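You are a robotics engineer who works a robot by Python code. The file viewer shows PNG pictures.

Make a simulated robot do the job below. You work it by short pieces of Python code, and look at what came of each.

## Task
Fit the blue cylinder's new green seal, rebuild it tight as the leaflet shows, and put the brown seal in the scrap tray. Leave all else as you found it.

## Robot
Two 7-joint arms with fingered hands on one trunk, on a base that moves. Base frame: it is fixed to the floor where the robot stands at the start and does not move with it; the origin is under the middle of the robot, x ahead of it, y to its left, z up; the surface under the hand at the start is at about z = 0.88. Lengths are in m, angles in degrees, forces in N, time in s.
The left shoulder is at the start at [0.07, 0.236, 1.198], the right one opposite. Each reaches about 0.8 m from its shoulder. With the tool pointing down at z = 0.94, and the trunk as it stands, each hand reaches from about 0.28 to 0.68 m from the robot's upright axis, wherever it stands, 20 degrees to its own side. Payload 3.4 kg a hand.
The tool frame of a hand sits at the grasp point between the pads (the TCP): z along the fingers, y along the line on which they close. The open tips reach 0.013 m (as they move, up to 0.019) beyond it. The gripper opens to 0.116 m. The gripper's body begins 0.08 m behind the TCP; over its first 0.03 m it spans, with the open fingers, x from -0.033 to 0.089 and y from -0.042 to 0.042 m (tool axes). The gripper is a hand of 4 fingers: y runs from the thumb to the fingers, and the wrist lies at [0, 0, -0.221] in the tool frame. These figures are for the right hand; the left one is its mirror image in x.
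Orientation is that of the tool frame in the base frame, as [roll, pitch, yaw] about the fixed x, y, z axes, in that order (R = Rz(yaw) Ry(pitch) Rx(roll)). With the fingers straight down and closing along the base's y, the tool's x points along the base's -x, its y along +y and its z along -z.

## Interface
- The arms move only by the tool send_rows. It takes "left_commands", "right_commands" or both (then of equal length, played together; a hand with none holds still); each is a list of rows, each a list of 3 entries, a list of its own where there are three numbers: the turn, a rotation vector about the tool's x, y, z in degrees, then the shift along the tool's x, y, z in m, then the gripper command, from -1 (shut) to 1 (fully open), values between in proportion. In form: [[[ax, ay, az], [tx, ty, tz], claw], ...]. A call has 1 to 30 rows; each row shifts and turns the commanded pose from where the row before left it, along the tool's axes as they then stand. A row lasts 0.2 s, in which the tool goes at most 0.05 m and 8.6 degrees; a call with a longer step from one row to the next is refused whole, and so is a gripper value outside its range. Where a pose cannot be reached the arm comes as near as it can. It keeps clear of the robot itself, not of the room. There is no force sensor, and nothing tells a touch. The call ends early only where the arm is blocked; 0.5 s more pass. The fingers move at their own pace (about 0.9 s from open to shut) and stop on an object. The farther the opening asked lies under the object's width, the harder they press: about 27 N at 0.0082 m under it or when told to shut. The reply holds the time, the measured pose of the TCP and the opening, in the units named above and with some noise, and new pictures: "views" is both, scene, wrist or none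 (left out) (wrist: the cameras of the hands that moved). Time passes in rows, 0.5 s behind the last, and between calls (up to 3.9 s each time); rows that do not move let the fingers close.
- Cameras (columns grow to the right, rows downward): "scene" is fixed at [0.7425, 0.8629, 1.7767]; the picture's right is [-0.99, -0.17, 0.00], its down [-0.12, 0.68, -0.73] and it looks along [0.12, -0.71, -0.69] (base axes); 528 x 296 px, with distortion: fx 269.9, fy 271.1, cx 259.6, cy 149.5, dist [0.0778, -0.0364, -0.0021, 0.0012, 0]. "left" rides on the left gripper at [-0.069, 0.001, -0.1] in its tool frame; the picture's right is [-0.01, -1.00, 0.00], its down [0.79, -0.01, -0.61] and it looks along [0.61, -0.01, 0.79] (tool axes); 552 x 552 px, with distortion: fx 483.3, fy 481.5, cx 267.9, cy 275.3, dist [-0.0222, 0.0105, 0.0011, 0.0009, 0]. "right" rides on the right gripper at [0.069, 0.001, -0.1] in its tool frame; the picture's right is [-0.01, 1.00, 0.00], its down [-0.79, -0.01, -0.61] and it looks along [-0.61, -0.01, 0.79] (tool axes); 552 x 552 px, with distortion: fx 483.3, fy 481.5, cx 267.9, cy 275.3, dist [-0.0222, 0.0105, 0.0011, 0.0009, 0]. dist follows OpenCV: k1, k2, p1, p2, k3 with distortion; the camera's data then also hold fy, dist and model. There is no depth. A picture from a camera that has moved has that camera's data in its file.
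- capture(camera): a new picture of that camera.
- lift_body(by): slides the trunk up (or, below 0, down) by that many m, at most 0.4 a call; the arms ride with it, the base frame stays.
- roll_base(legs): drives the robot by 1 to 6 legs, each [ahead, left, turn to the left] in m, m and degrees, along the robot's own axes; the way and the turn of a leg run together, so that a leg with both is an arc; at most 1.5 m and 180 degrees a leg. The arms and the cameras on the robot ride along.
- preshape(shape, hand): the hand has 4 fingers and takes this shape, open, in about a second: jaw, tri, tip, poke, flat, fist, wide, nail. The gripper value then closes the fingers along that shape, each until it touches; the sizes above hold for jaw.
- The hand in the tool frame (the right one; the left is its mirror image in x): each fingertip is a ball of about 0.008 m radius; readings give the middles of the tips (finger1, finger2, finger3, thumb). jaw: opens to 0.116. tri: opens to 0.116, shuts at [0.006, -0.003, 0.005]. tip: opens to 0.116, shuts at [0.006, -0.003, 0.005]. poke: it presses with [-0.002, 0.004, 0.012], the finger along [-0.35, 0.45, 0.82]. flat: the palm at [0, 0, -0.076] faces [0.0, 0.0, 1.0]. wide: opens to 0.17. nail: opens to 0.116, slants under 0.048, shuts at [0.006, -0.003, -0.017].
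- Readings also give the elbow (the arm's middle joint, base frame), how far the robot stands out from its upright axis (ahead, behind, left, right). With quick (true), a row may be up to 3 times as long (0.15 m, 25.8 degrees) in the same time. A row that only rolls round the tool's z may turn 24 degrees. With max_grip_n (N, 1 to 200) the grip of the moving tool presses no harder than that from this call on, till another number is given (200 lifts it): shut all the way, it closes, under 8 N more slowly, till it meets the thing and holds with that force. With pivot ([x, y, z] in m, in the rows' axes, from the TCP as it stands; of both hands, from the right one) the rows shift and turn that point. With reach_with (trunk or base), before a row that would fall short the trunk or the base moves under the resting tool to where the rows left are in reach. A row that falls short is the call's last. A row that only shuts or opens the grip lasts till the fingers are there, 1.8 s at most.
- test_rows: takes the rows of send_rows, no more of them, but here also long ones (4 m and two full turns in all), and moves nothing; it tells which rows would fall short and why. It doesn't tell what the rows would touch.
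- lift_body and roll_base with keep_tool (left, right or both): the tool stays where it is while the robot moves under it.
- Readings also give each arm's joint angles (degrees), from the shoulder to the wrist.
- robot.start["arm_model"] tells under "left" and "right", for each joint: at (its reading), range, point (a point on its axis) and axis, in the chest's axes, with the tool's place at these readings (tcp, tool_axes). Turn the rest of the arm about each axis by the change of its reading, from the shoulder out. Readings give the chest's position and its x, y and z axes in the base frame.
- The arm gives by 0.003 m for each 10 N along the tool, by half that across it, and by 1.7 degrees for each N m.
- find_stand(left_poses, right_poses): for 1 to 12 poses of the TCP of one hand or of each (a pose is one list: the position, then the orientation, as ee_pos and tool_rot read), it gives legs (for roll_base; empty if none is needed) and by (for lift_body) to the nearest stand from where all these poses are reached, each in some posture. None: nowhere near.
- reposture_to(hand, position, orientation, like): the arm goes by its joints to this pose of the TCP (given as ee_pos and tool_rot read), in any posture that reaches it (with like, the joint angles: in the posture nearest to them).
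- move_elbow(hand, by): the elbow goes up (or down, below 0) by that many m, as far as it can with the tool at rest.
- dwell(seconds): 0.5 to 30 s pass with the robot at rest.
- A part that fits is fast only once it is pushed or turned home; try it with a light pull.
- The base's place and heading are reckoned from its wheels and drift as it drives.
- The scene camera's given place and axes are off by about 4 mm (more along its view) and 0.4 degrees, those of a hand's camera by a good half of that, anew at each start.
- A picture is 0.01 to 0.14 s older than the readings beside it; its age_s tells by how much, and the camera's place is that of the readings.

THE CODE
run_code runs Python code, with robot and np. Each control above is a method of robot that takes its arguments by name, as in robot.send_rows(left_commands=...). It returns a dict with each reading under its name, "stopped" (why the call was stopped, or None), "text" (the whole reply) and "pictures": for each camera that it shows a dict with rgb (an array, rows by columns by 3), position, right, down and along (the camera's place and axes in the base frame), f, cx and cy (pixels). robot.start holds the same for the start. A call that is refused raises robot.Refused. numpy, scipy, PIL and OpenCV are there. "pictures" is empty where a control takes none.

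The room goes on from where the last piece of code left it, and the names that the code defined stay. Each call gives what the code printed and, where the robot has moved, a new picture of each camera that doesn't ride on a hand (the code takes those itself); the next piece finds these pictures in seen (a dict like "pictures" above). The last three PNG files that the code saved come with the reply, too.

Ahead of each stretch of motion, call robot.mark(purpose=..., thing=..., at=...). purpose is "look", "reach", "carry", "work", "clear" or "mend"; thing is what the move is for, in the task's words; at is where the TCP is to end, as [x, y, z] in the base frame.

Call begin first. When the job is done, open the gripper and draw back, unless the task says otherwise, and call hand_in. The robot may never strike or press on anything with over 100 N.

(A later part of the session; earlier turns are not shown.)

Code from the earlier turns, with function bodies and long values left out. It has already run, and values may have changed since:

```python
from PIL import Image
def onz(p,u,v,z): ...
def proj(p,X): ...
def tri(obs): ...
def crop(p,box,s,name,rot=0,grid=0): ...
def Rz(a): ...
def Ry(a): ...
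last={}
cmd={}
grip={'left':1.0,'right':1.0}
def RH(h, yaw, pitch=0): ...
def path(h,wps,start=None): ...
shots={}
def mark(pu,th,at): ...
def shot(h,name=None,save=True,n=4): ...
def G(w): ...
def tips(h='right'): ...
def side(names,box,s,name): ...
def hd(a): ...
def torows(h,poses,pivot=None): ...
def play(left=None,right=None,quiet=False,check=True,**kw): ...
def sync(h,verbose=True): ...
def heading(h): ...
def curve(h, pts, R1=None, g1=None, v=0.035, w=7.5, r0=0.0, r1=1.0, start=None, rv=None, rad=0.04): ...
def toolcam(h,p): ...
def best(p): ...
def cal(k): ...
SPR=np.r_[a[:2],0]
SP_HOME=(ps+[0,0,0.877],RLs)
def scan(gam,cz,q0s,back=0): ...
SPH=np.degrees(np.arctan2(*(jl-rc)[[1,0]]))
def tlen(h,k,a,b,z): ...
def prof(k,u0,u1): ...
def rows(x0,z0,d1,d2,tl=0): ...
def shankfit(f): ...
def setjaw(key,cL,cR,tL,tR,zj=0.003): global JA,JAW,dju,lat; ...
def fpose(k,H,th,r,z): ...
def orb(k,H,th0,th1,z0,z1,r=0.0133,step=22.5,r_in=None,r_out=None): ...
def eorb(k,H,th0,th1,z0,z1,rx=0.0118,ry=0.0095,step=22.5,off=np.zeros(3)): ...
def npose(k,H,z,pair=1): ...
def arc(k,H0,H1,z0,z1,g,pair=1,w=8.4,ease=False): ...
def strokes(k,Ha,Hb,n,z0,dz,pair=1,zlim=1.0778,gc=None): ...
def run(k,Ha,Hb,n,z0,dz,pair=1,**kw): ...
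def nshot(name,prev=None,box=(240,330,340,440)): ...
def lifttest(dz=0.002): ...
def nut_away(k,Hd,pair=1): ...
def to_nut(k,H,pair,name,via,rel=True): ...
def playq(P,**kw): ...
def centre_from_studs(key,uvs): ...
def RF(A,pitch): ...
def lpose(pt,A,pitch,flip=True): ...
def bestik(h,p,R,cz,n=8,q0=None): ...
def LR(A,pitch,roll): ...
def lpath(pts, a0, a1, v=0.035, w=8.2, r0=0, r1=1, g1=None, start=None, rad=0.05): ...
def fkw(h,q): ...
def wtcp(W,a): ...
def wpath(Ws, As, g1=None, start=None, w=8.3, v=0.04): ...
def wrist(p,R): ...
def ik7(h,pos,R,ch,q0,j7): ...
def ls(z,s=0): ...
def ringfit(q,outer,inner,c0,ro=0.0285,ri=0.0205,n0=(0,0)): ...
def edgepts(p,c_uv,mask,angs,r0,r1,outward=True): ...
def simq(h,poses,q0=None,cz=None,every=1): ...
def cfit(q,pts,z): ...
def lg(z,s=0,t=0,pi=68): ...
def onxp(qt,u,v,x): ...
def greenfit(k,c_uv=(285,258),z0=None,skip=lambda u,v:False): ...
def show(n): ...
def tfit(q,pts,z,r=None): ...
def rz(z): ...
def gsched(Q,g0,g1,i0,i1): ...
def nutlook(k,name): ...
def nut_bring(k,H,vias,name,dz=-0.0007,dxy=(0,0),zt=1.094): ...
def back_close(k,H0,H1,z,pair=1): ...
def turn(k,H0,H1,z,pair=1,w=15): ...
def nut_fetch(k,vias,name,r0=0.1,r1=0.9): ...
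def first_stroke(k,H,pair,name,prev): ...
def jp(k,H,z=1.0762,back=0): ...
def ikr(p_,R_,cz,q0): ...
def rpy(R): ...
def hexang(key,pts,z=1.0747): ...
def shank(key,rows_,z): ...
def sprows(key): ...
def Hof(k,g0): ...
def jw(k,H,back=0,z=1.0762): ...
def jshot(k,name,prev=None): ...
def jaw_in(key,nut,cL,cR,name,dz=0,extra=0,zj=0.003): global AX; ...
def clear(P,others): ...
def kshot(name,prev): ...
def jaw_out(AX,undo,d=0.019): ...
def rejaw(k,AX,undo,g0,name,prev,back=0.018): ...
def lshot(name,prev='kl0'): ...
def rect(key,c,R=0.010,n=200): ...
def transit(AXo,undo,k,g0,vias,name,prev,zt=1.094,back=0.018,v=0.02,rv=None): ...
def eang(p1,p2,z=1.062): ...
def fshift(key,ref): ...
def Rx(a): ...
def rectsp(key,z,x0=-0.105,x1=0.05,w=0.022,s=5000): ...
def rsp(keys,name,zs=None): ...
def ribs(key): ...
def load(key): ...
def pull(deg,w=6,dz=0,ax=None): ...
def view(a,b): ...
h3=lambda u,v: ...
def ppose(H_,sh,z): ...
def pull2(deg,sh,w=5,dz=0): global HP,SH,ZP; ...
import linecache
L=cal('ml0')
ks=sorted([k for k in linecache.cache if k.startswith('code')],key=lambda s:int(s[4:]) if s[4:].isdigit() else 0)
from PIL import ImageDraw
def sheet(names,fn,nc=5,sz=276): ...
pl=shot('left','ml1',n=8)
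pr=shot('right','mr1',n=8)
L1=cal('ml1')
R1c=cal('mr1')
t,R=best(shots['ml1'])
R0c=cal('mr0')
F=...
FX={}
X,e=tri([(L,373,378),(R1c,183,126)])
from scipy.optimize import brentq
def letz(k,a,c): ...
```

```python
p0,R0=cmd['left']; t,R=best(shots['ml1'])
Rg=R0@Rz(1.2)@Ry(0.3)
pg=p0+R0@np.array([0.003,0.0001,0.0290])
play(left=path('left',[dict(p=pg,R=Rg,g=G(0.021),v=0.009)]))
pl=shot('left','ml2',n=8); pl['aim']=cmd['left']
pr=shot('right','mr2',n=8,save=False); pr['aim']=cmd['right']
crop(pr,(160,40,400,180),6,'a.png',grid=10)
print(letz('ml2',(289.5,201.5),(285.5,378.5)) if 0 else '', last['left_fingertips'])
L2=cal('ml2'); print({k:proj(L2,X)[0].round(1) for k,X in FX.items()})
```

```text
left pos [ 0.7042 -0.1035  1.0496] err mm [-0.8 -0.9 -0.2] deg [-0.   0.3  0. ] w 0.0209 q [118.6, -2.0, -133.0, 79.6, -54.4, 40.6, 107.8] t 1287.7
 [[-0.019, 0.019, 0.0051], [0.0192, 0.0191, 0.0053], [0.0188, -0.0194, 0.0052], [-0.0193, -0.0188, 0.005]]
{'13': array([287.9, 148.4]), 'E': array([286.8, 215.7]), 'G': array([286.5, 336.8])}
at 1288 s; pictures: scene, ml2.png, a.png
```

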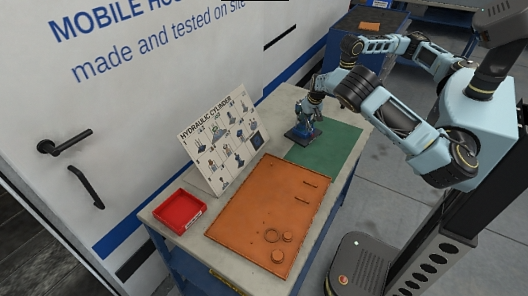

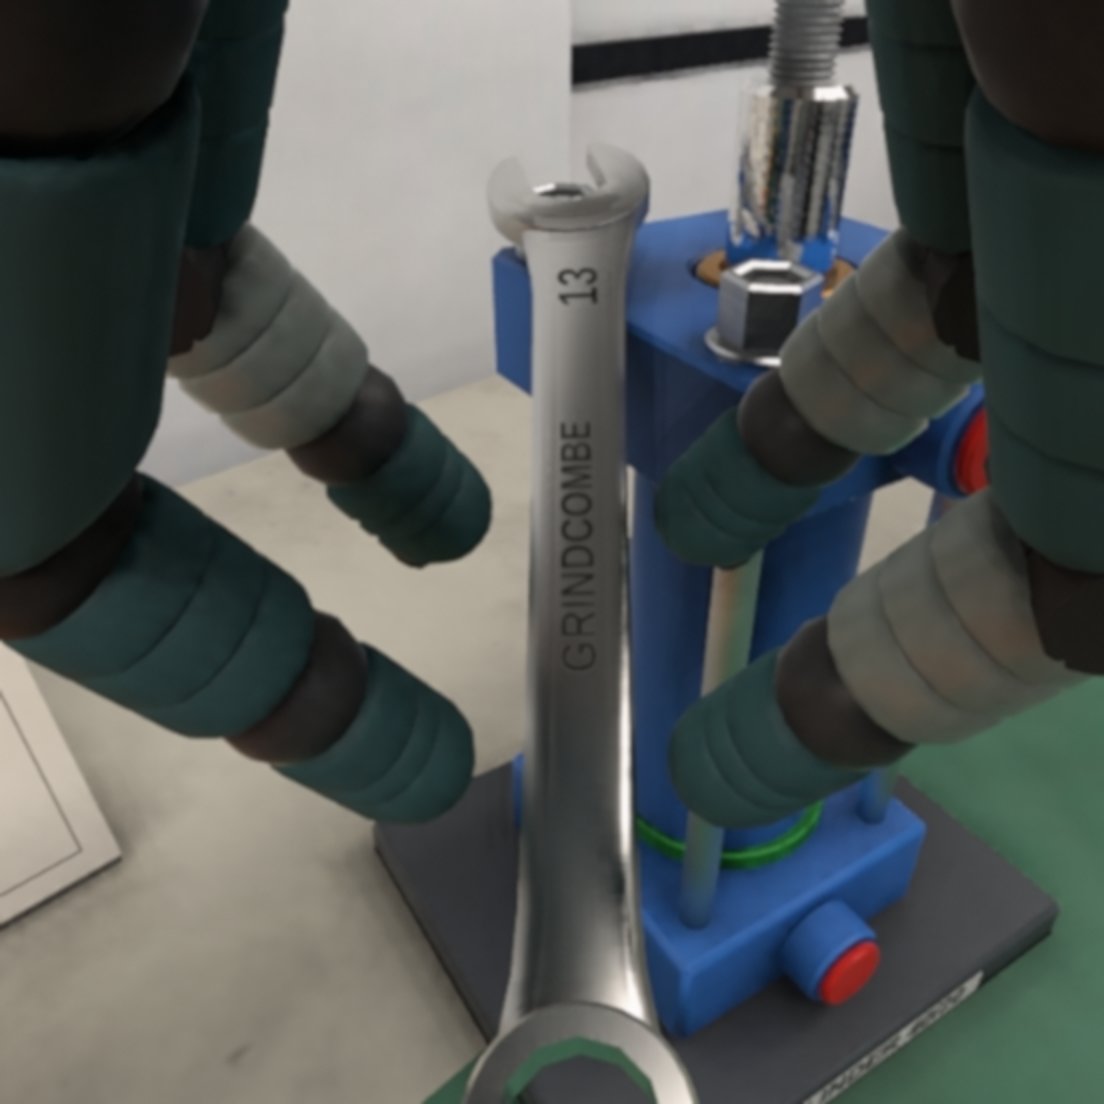

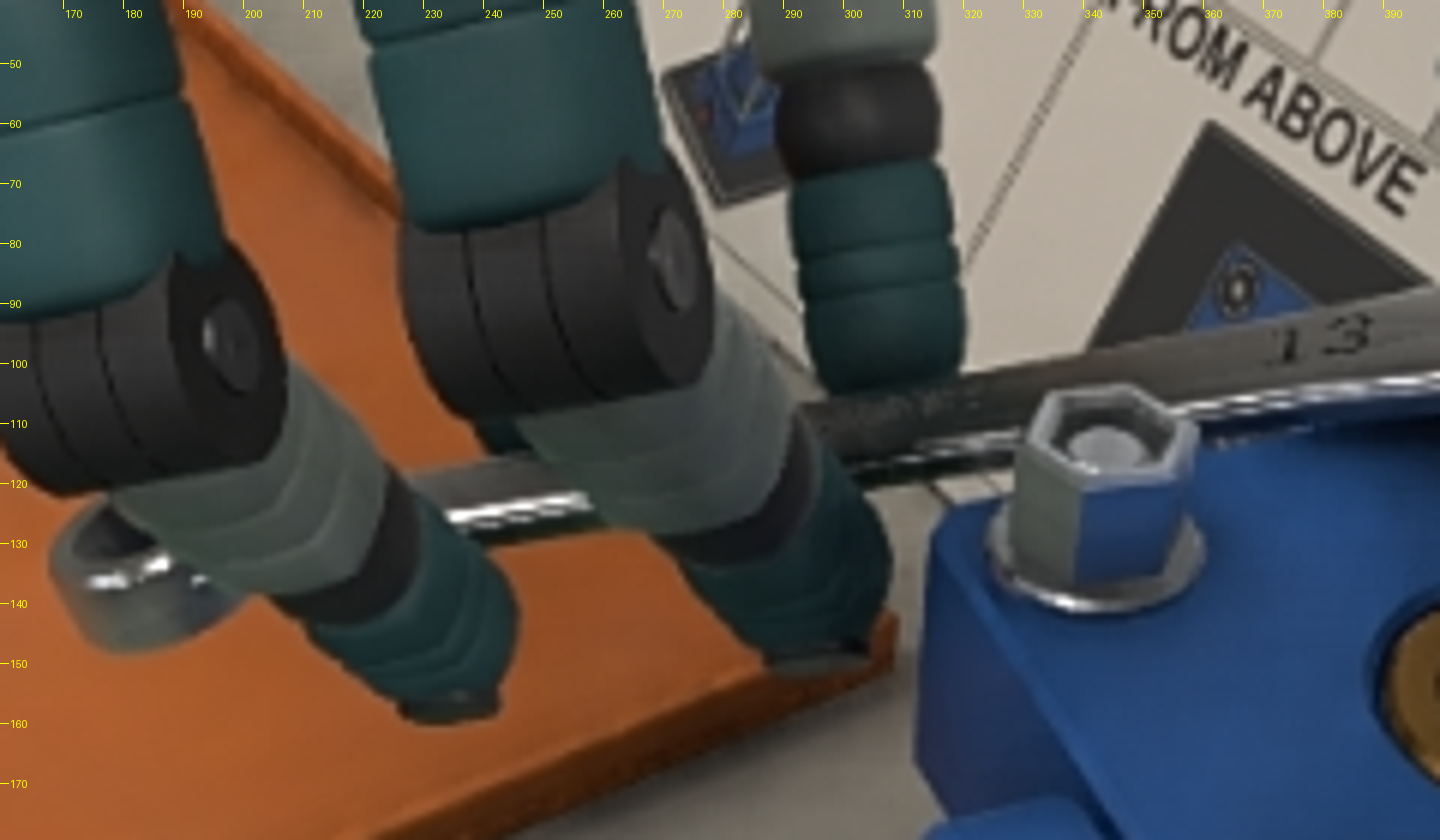

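```python
print(letz('ml2',(289,143.5),(289.5,336)))
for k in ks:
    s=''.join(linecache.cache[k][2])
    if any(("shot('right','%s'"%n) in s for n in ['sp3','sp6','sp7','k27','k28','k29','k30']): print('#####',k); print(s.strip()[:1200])
```

```text
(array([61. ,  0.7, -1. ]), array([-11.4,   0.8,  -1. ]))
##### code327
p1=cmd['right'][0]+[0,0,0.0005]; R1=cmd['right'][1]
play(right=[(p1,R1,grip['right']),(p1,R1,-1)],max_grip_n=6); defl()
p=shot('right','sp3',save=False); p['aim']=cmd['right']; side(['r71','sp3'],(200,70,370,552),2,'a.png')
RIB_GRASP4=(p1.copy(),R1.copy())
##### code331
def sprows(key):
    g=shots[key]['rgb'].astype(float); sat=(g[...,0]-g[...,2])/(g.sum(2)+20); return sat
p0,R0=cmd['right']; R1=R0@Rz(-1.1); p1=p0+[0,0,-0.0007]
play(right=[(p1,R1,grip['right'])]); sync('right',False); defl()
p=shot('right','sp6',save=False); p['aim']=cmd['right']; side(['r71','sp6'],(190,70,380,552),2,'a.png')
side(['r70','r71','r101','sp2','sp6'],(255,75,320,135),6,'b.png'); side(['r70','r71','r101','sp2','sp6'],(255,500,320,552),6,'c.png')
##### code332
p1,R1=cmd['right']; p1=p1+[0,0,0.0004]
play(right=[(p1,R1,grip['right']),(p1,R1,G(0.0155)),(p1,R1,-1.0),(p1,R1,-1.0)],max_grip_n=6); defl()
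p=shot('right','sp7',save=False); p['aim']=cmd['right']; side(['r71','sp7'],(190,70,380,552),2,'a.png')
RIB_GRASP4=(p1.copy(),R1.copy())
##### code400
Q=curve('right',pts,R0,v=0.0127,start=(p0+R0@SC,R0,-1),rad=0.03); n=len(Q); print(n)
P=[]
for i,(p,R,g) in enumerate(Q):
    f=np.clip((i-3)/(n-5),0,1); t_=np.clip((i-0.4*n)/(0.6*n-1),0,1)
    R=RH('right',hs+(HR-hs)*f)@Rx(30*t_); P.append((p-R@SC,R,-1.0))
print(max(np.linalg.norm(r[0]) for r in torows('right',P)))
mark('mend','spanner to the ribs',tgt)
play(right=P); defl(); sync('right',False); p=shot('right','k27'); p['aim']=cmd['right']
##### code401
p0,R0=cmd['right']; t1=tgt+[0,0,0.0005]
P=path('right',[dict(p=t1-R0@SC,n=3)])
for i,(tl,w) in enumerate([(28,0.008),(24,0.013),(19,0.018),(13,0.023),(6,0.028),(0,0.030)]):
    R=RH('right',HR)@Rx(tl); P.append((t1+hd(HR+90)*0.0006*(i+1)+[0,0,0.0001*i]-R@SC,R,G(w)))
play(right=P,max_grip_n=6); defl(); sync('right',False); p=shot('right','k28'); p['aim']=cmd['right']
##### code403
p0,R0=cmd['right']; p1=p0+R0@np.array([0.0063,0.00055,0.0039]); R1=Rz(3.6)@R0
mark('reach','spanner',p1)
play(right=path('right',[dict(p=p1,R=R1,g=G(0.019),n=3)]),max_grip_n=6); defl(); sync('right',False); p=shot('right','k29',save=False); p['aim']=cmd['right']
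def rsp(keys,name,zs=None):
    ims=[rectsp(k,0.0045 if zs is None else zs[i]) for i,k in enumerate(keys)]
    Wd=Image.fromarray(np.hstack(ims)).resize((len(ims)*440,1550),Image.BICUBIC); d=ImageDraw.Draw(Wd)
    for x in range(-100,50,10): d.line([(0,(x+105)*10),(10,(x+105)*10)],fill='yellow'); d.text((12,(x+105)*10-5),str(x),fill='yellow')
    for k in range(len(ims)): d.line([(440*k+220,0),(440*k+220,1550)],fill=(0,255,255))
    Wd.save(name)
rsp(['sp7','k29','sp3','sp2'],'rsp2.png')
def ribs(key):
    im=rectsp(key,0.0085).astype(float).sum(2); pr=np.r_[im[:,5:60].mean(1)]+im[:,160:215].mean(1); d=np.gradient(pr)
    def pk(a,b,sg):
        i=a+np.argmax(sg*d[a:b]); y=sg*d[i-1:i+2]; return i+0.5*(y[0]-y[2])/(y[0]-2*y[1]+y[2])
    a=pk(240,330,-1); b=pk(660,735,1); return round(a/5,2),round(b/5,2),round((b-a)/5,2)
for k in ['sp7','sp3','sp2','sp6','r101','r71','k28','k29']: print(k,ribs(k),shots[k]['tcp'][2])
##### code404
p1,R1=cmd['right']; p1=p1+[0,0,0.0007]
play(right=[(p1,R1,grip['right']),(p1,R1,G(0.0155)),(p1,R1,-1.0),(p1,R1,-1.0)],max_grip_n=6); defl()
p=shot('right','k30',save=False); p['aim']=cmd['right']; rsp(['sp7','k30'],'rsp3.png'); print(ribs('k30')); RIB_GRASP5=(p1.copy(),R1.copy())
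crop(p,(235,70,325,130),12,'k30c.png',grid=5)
at 1288 s; pictures: none, as the robot has not moved
```

```python
Xr,_=tri([(L,373,378),(R1c,183,126)])
def ringov(q,box,s,roll,r=(0.0071,0.0103),c=None):
    im=Image.fromarray(q['rgb']).crop(box).resize(((box[2]-box[0])*s,(box[3]-box[1])*s),Image.BICUBIC); d=ImageDraw.Draw(im)
    Rr_=Rg@Rx(roll)
    for rr in r:
        P=np.array([Xr+Rr_@[rr*np.cos(a),rr*np.sin(a),0] for a in np.linspace(0,2*np.pi,49)]); uv=proj(q,P)
        if c is not None: uv+=np.array(c)-proj(q,Xr)[0]
        for u,v in uv: x,y=(u-box[0]+.5)*s,(v-box[1]+.5)*s; d.ellipse([x-1,y-1,x+1,y+1],fill=(255,255,0))
    d.text((2,2),str(roll),fill='red'); return np.array(im)
rows=[np.hstack([ringov(q,b,8,ro,c=c) for ro in (-10,0,10,20)]) for q,b,c in ((R1c,(160,108,208,152),(183,126)),(L,(350,358,398,402),(373,378)))]
Image.fromarray(np.vstack(rows)).save('a.png')
```

```text
at 1288 s; pictures: a.png
```

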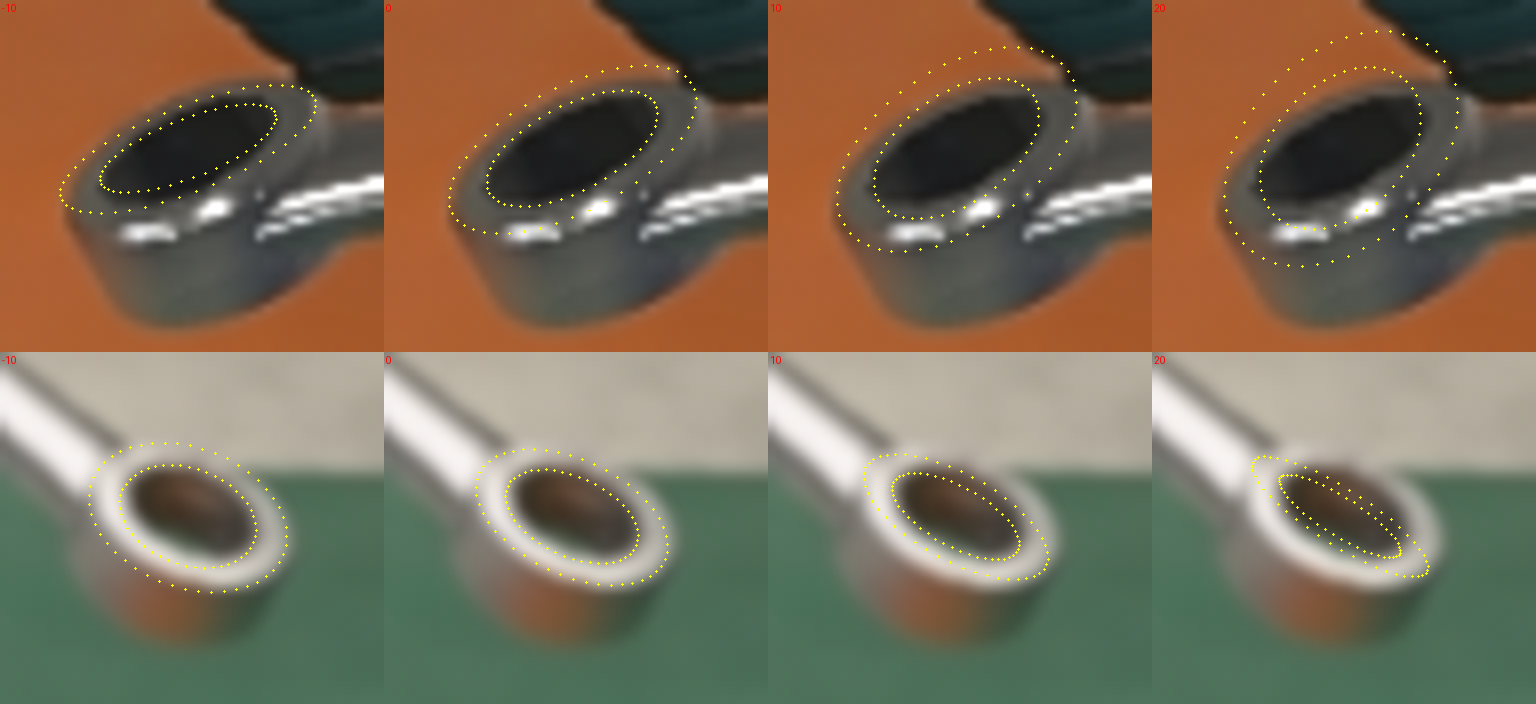

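```python
p0,R0=cmd['left']; R1=R0@Rx(-3)
p1=p0+R0@np.array([-0.0005,0.0009,0.006-0.0007])-R1@np.array([0,0,0.006])
play(left=[(p1,R1,grip['left']),(p1,R1,grip['left']),(p1,R1,G(0.0155)),(p1,R1,-1.0),(p1,R1,-1.0)],max_grip_n=6); tips('left')
pl=shot('left','ml3',n=6); pl['aim']=cmd['left']
pr=shot('right','mr3',n=6,save=False); pr['aim']=cmd['right']
crop(pr,(160,40,480,180),4,'a.png',grid=10)
```

```text
left pos [ 0.7045 -0.1019  1.0499] err mm [ 0.4  0.3 -0.4] deg [-0.2 -0.  -0.2] w 0.0135 q [116.8, 0.2, -131.3, 78.8, -53.1, 41.4, 104.3] t 1289.8
[[-0.0189, 0.011, 0.0042], [0.0189, 0.0121, 0.0042], [0.0189, -0.0128, 0.004], [-0.0187, -0.013, 0.0044]]
at 1290 s; pictures: scene, ml3.png, a.png
```

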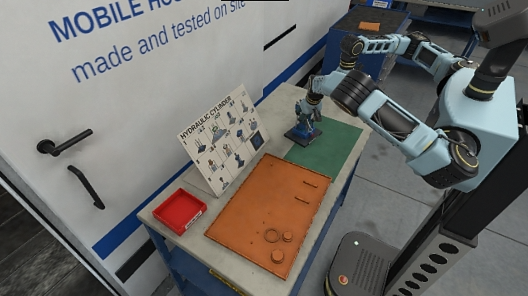

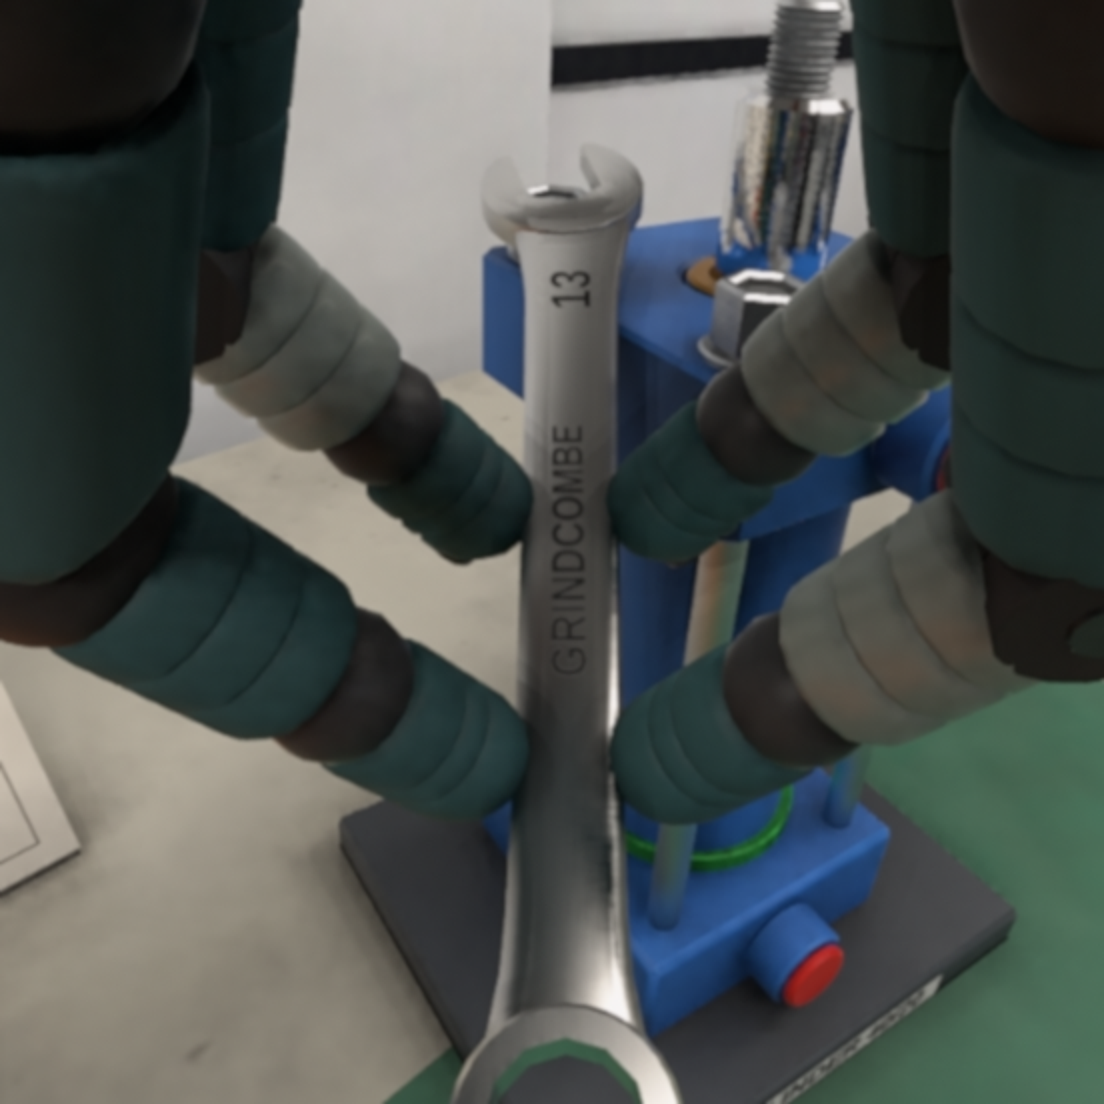

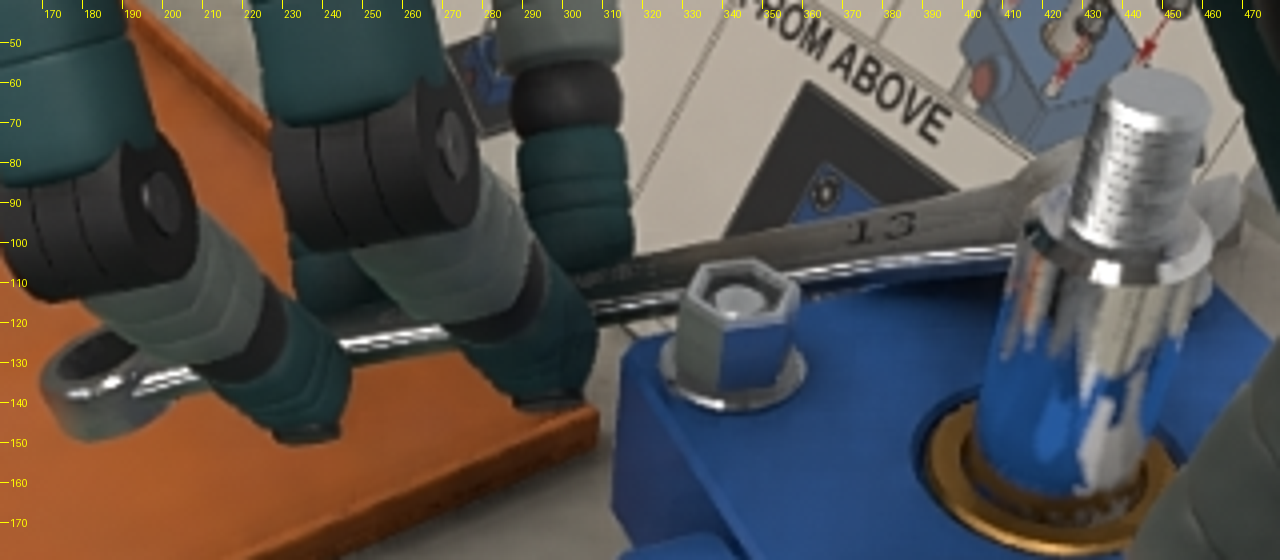

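```python
S=seen['scene']
print('leaflet foot',onz(S,222,199,0.8785).round(3),onz(S,268,143,0.8785).round(3))
sync('left')
p0,R0=cmd['left']; JT=np.array([0.098,0,0.006]); j0=p0+R0@JT; print(j0)
P=[]
for pt,ro,dz,bk in [(16,-2.5,0.0003,0),(13,-2,0.0015,0.0005),(10,-1.5,0.005,0.002),(7,-1,0.011,0.006),(5,-0.5,0.016,0.014)]:
    R=RH('left',heading('left'),pt)@Rx(ro); P.append((j0+[0,0,dz]+bk*hd(122)-R@JT,R,-1.0))
print([x[0].round(4) for x in P])
Rh=SP_HOME[1]; ph=SPR+0.0556*hd(SPH); print(SPR,SPH,ph)
P2=curve('left',[P[-1][0]+0.05*hd(112)+[0,0,0.0],[0.70,0.12,0.99],ph-0.06*hd(70)+[0,0,0.95],ph+[0,0,0.918]],Rh,start=P[-1],v=0.03,r0=0.05,r1=0.85,rad=0.05)
print(len(P),len(P2))
print(robot.test_rows(left_commands=torows('left',P+P2[:25]))['text'])
print(robot.test_rows(left_commands=torows('left',[P2[10],P2[-1],(ph+[0,0,0.8975],Rh,-1)]))['text'])
print(last['chest position'])
```

```text
leaflet foot [1.005 0.241 0.878] [ 0.871 -0.124  0.878]
sync left drift [-0.1 -0.1 -0. ] [ 0.02 -0.    0.01] meas-aim [ 0.5  0.5 -0.4]
[ 0.74311156 -0.18846355  1.07666301]
[array([ 0.7035, -0.1012,  1.0557]), array([ 0.7028, -0.0999,  1.062 ]), array([ 0.7016, -0.098 ,  1.0706]), array([ 0.6993, -0.0942,  1.0817]), array([ 0.6949, -0.0873,  1.0901])]
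[0.83204963 0.45154003 0.        ] 21.04998059428981 [0.8839393  0.47151056 0.        ]
5 24
every row is in reach
left fingertips at the last pose, as now bent (base frame): [[0.862, 0.466, 0.914], [0.898, 0.453, 0.914], [0.906, 0.477, 0.914], [0.871, 0.49, 0.914]]
every row is in reach
left fingertips at the last pose, as now bent (base frame): [[0.862, 0.466, 0.893], [0.898, 0.454, 0.893], [0.906, 0.477, 0.893], [0.871, 0.49, 0.893]]
[0.2296, 0.1451, 1.2874]
at 1290 s; pictures: scene
```

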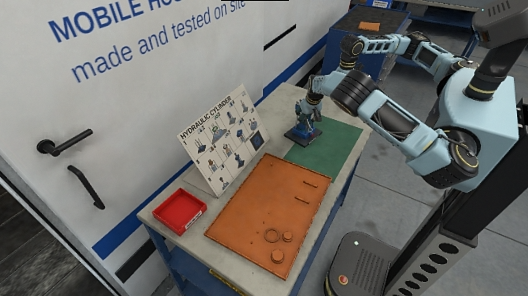

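```python
HH=-19.44; ph=SPR+0.0556*hd(HH); print(ph)
mark('carry','spanner, back to its place in the tray',ph+[0,0,0.8975])
play(left=P,max_grip_n=6); tips('left')
pl=shot('left','ml4',n=4); pl['aim']=cmd['left']
pr=shot('right','mr4',n=4,save=False); pr['aim']=cmd['right']
crop(pr,(160,10,480,180),4,'a.png',grid=10)
```

```text
[0.88447991 0.43303526 0.        ]
left pos [ 0.6954 -0.086   1.0893] err mm [ 0.5  1.3 -0.8] deg [-0.1  0.   0. ] w 0.0136 q [117.8, -5.0, -127.6, 66.9, -46.4, 64.6, 99.7] t 1291.3
[[-0.0189, 0.011, 0.0042], [0.0189, 0.0121, 0.0042], [0.0189, -0.0128, 0.004], [-0.0187, -0.013, 0.0044]]
at 1291 s; pictures: scene, ml4.png, a.png
```

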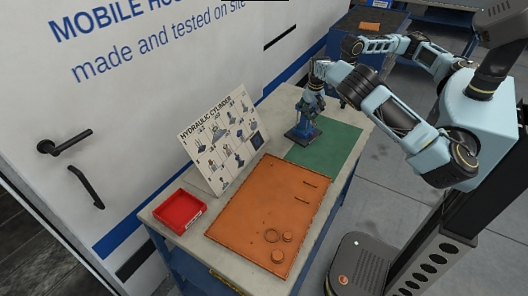

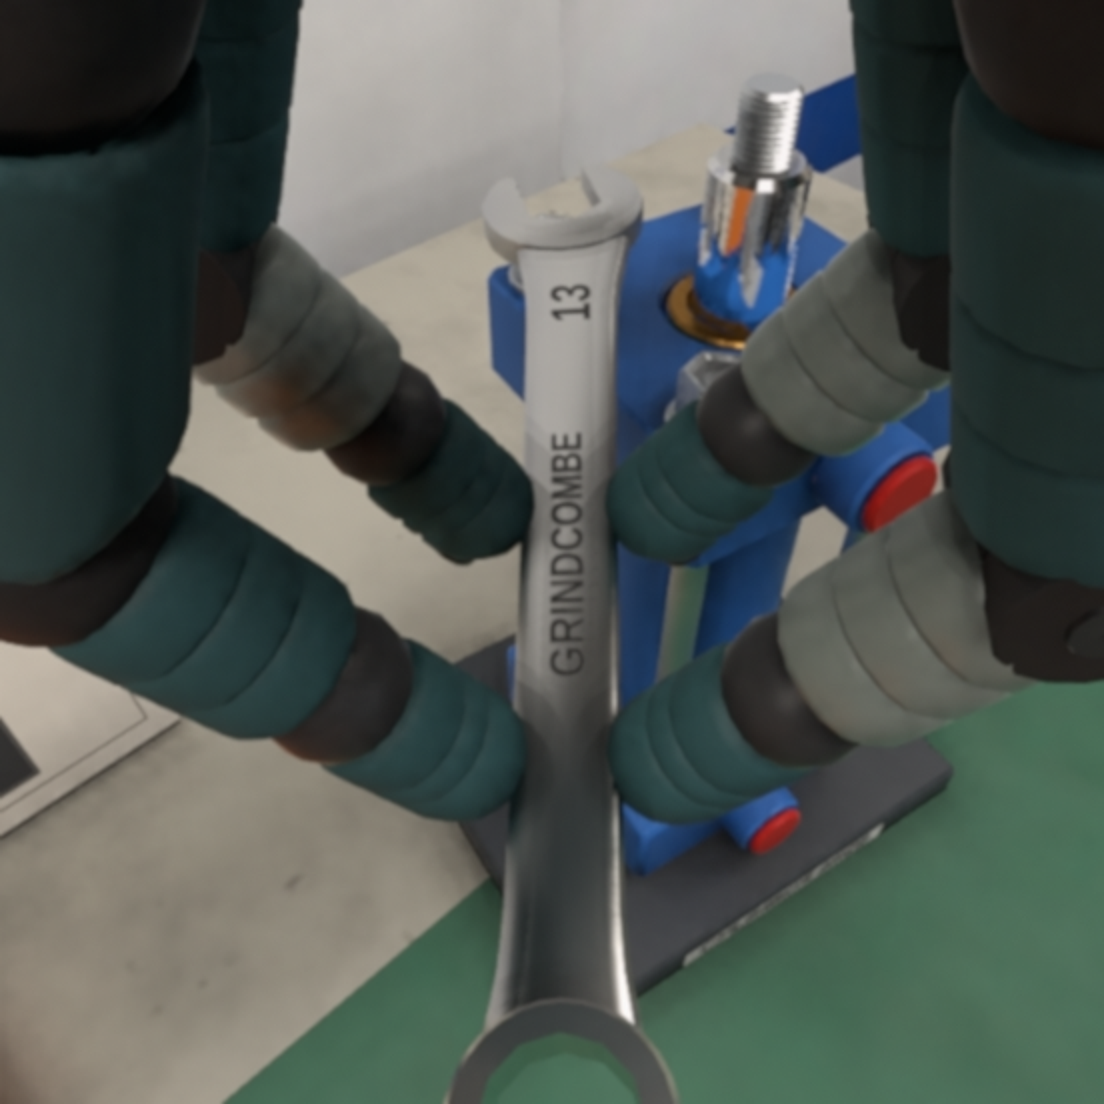

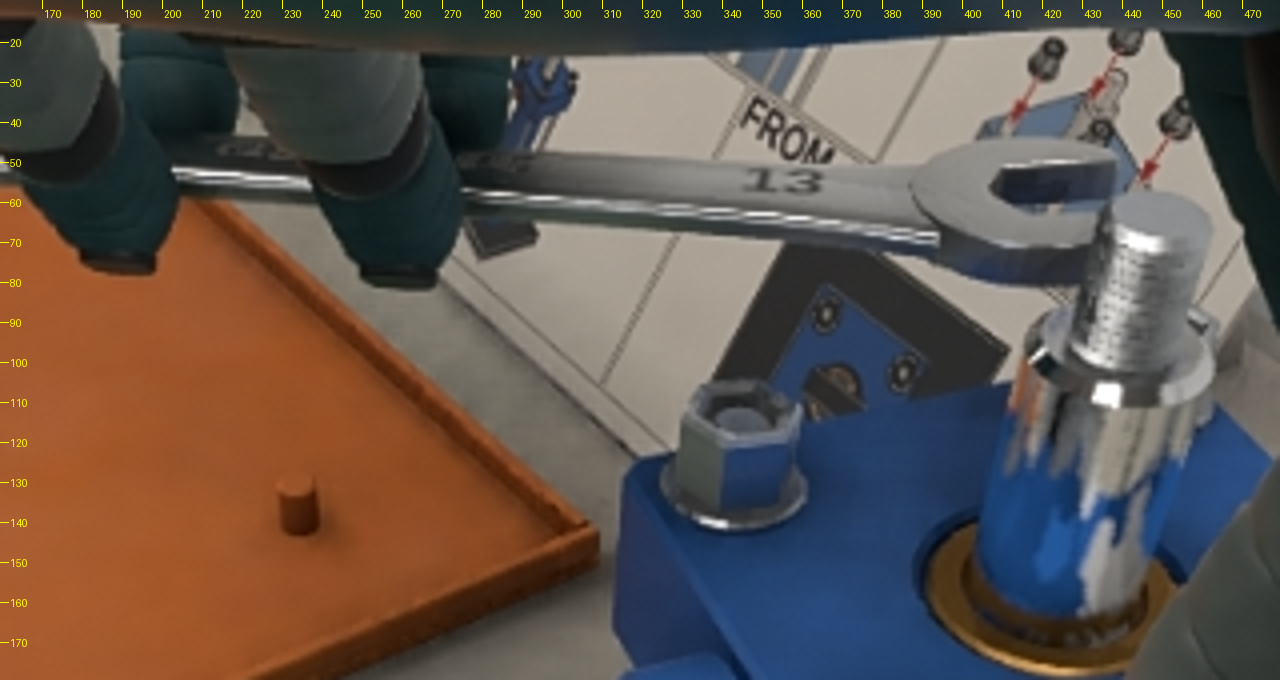

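```python
Rh=RH('left',HH,1.5); p0=cmd['left'][0]
P2=curve('left',[p0+0.06*hd(105)+[0,0,-0.002],[0.715,0.11,0.99],ph-0.07*hd(62)+[0,0,0.95],ph+[0,0,0.916]],Rh,v=0.032,r0=0.03,r1=0.85,rad=0.05)
print(len(P2))
play(left=P2,max_grip_n=6); tips('left'); sync('left')
pl=shot('left','ml5',n=4); pl['aim']=cmd['left']
```

```text
21
left pos [0.8847 0.4339 0.9161] err mm [0.2 0.9 0.1] deg [ 0.1  0.1 -0.1] w 0.0 q [90.1, 58.9, -122.3, 59.8, -72.4, 60.9, 87.9] t 1296.7
[[-0.0186, 0.0048, 0.0048], [0.0186, 0.0058, 0.0049], [0.0184, -0.0049, 0.0055], [-0.0188, -0.0059, 0.0051]]
sync left drift [0.4 0.4 0.2] [ 0.03 -0.    0.05] meas-aim [-0.2  0.5 -0.1]
at 1297 s; pictures: scene, ml5.png
```

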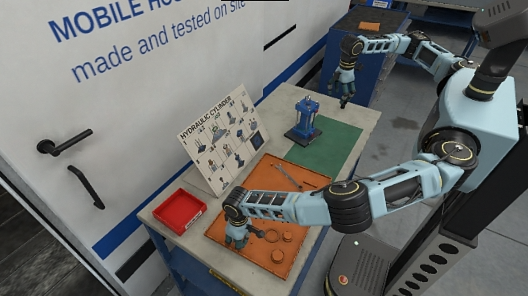

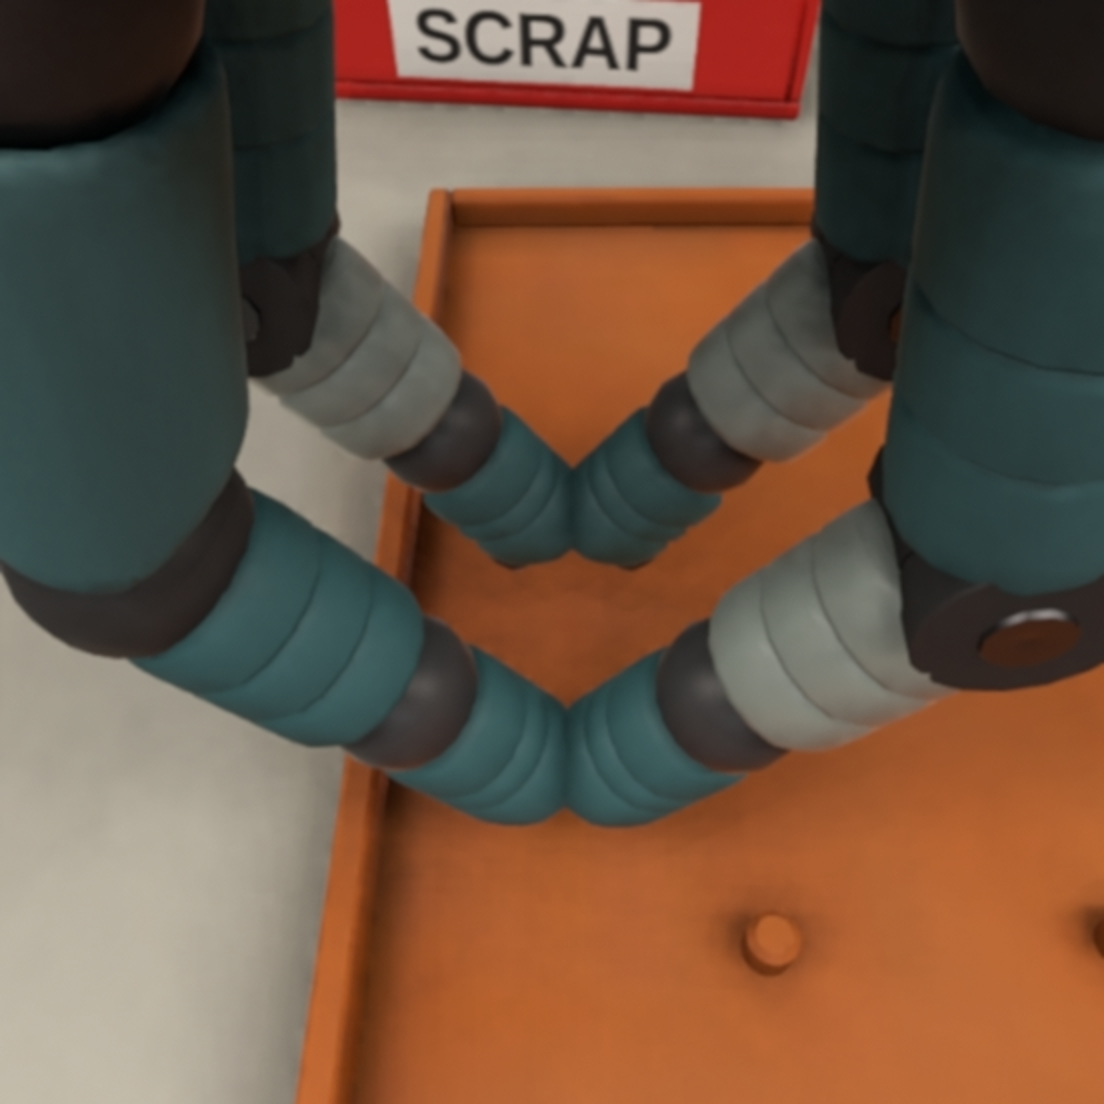

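```python
ps=shot('scene','ms1',n=16,save=False)
crop(ps,(245,140,345,215),12,'a.png',grid=5)
pr=shot('right','mr5',n=4); pr['aim']=cmd['right']
```

```text
at 1297 s; pictures: a.png, mr5.png
```

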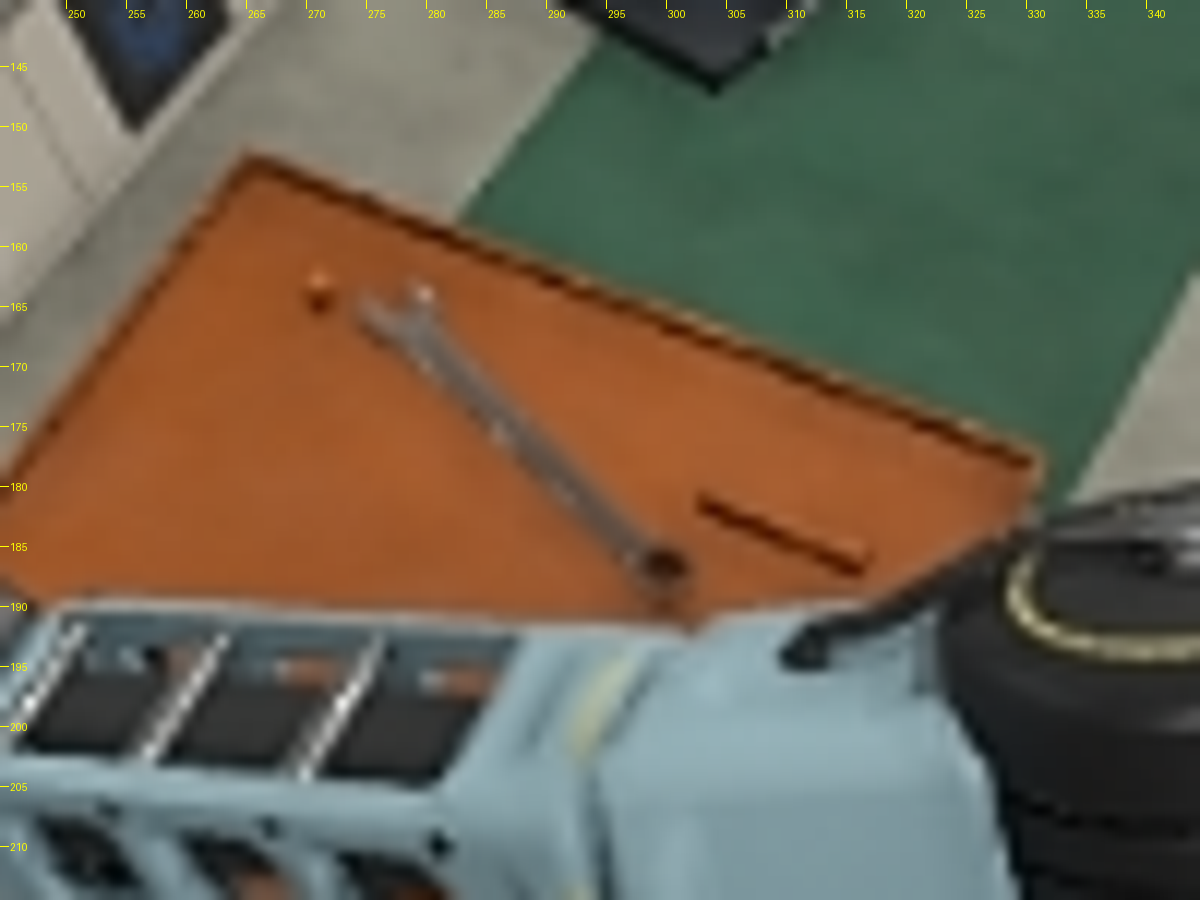

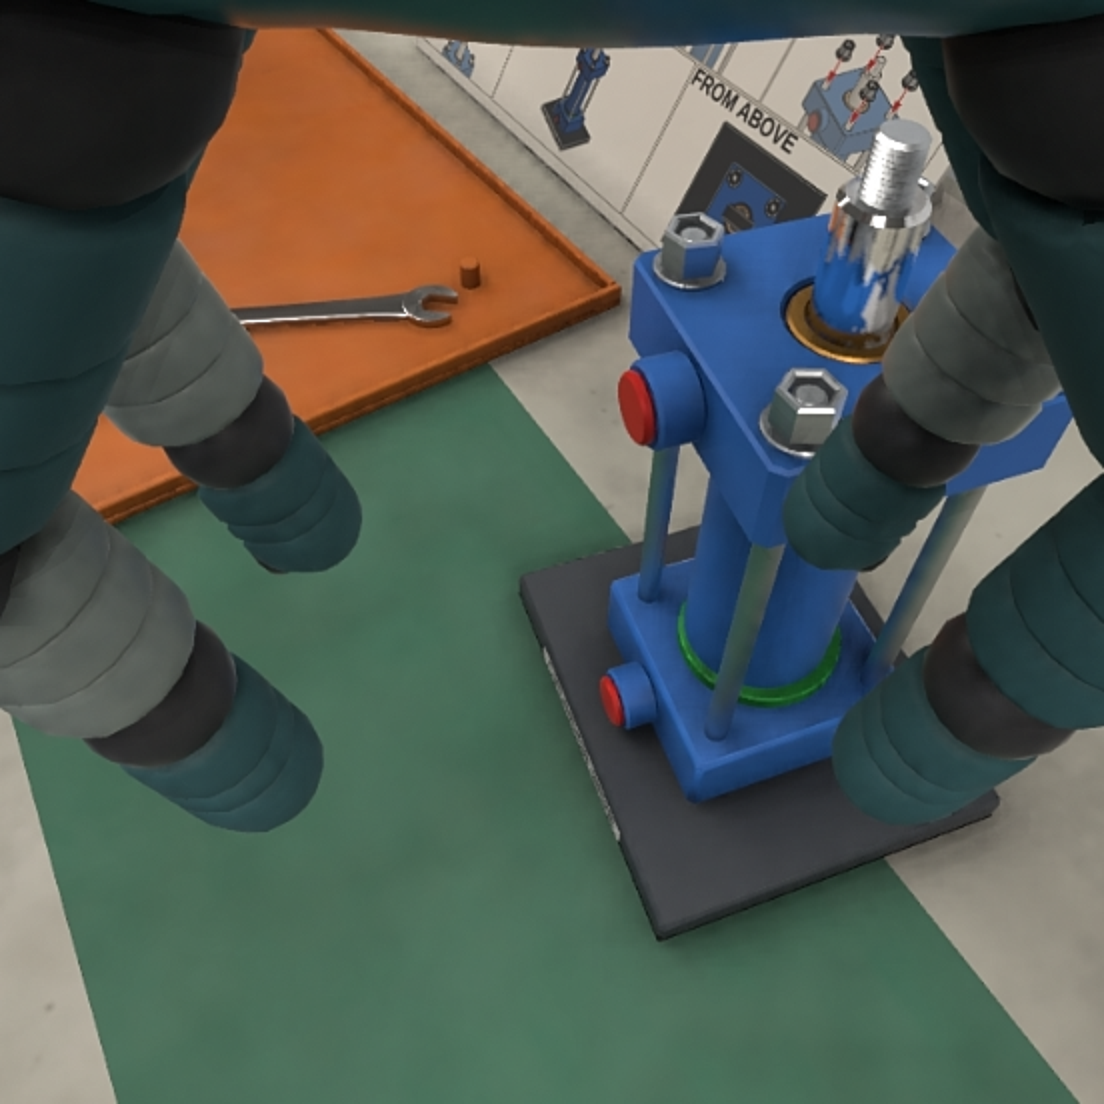

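```python
crop(pr,(110,120,250,180),9,'a.png',grid=10)
q=cal('mr5')
a=onz(ps,299.8,186.5,0.893); b=onz(ps,277.8,166,0.891); print(a,b,np.linalg.norm(a-b),np.degrees(np.arctan2(*(b-a)[[1,0]])))
j=onz(q,219,152,0.891); s=onz(q,120,158,0.890); print(j,s,np.degrees(np.arctan2(*(j-s)[[1,0]])))
print('peg',onz(q,235,143,0.8845),onz(ps,271.2,164.5,0.8845))
print('rib',onz(ps,302.5,181.5,0.8845),onz(ps,316.5,187.5,0.8845))
```

```text
[0.69948534 0.13504554 0.893     ] [0.80352903 0.0339223  0.891     ] 0.14510340589654436 -44.1844757942228
[0.79695985 0.04042031 0.891     ] [0.72958577 0.11446078 0.89      ] -47.69896939046645
peg [0.82397134 0.04296373 0.8845    ] [0.83459689 0.02377256 0.8845    ]
rib [0.68947447 0.09901557 0.8845    ] [0.63049355 0.12121105 0.8845    ]
at 1297 s; pictures: a.png
```

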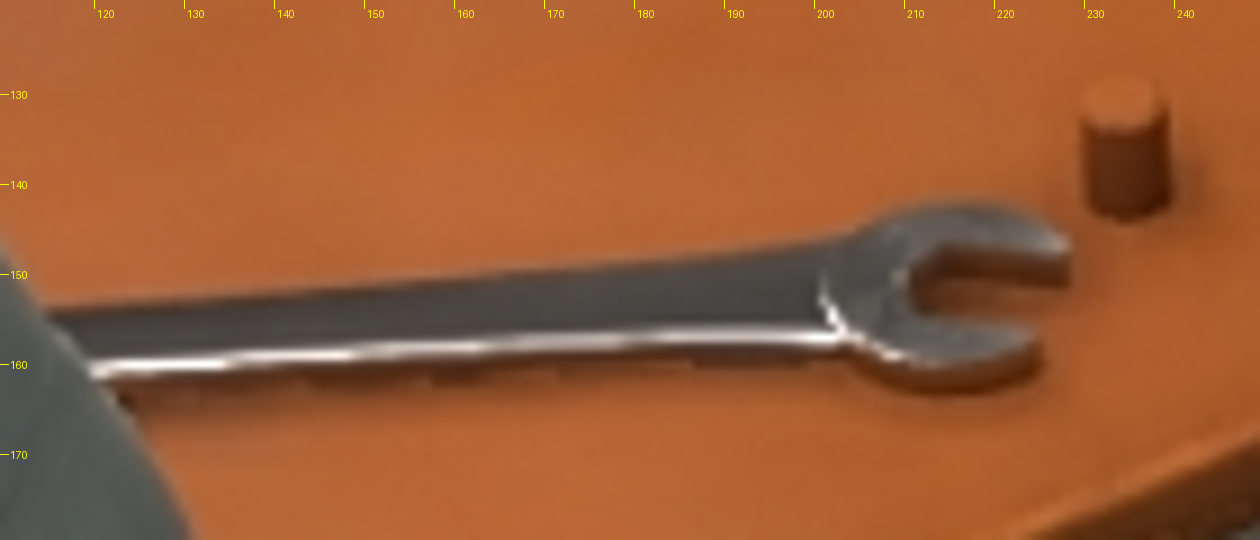

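```python
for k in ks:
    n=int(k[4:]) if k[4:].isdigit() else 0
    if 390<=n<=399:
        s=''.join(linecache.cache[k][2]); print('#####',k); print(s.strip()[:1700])
sheet(['k23','k24','k25','k26','k27','k28'],'a.png',nc=3,sz=460)
```

```text
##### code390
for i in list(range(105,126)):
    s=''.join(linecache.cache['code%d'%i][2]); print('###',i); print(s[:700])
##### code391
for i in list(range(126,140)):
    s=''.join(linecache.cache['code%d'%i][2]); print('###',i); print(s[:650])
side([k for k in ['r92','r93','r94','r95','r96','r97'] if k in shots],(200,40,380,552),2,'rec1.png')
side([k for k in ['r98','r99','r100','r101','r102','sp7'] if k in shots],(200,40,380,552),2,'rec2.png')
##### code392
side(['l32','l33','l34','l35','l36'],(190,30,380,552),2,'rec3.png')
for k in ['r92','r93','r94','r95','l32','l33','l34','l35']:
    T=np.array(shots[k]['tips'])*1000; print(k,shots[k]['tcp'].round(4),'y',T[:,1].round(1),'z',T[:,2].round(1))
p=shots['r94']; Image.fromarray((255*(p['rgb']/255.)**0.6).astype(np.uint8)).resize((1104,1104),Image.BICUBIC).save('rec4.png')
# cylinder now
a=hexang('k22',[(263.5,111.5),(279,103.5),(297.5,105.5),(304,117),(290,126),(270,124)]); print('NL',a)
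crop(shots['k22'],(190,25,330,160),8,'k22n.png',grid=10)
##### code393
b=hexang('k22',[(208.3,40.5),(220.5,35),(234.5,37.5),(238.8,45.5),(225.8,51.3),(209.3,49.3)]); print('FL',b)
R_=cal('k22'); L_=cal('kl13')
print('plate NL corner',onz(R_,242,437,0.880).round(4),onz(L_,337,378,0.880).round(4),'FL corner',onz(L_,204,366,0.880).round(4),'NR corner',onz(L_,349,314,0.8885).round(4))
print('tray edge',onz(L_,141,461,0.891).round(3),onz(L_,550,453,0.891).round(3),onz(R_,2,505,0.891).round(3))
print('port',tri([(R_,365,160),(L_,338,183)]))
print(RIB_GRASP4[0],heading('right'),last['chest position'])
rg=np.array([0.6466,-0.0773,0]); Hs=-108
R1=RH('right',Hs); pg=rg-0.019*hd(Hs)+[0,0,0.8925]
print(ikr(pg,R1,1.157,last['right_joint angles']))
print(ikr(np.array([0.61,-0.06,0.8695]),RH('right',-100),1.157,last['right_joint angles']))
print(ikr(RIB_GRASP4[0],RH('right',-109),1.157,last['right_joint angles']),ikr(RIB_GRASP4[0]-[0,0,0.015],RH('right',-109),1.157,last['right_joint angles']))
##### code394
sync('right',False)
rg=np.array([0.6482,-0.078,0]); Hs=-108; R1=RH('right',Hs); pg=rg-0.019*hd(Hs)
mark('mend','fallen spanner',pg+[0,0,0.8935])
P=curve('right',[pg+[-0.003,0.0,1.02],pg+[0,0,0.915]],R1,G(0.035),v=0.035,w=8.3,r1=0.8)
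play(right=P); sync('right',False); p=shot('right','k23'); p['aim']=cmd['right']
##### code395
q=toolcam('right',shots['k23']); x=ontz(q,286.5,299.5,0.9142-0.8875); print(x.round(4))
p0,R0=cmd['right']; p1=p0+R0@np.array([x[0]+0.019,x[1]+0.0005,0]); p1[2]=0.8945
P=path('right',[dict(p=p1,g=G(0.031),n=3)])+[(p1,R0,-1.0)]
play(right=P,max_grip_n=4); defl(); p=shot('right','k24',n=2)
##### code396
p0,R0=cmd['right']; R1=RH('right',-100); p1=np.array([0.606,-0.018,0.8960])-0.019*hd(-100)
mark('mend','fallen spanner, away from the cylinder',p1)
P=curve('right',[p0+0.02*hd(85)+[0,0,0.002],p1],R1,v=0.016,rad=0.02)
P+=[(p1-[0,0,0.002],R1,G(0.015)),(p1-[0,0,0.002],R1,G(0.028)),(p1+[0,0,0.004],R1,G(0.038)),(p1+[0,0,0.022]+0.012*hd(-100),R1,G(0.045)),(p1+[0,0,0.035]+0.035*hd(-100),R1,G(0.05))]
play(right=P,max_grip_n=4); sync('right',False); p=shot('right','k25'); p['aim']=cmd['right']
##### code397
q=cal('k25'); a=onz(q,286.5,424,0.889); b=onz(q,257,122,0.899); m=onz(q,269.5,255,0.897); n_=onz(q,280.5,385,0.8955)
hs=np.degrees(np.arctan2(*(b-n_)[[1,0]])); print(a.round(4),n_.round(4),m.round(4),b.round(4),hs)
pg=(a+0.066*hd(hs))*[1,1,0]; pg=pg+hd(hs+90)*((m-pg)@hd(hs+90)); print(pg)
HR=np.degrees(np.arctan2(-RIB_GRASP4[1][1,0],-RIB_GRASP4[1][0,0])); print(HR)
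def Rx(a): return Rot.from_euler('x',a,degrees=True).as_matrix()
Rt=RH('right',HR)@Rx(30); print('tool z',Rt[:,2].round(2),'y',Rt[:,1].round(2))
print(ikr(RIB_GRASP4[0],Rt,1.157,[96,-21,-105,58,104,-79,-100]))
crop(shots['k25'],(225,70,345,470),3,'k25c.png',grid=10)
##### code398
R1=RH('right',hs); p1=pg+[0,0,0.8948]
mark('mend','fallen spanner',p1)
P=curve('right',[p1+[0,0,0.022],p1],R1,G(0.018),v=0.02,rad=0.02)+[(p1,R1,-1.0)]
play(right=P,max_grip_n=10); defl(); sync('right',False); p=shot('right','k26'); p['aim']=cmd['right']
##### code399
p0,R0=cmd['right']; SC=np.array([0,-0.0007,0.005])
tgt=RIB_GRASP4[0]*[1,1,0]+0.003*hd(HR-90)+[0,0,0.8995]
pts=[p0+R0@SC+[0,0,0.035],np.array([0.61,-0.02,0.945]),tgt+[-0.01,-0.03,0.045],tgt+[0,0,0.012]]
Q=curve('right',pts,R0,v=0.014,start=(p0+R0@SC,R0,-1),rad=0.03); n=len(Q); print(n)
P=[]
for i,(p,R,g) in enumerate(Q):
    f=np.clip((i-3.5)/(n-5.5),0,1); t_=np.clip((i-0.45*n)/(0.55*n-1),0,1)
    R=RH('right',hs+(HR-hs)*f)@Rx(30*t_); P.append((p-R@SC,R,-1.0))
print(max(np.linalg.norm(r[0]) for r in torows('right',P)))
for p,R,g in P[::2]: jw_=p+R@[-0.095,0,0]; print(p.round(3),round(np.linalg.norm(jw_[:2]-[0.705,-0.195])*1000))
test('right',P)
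at 1297 s; pictures: a.png
```

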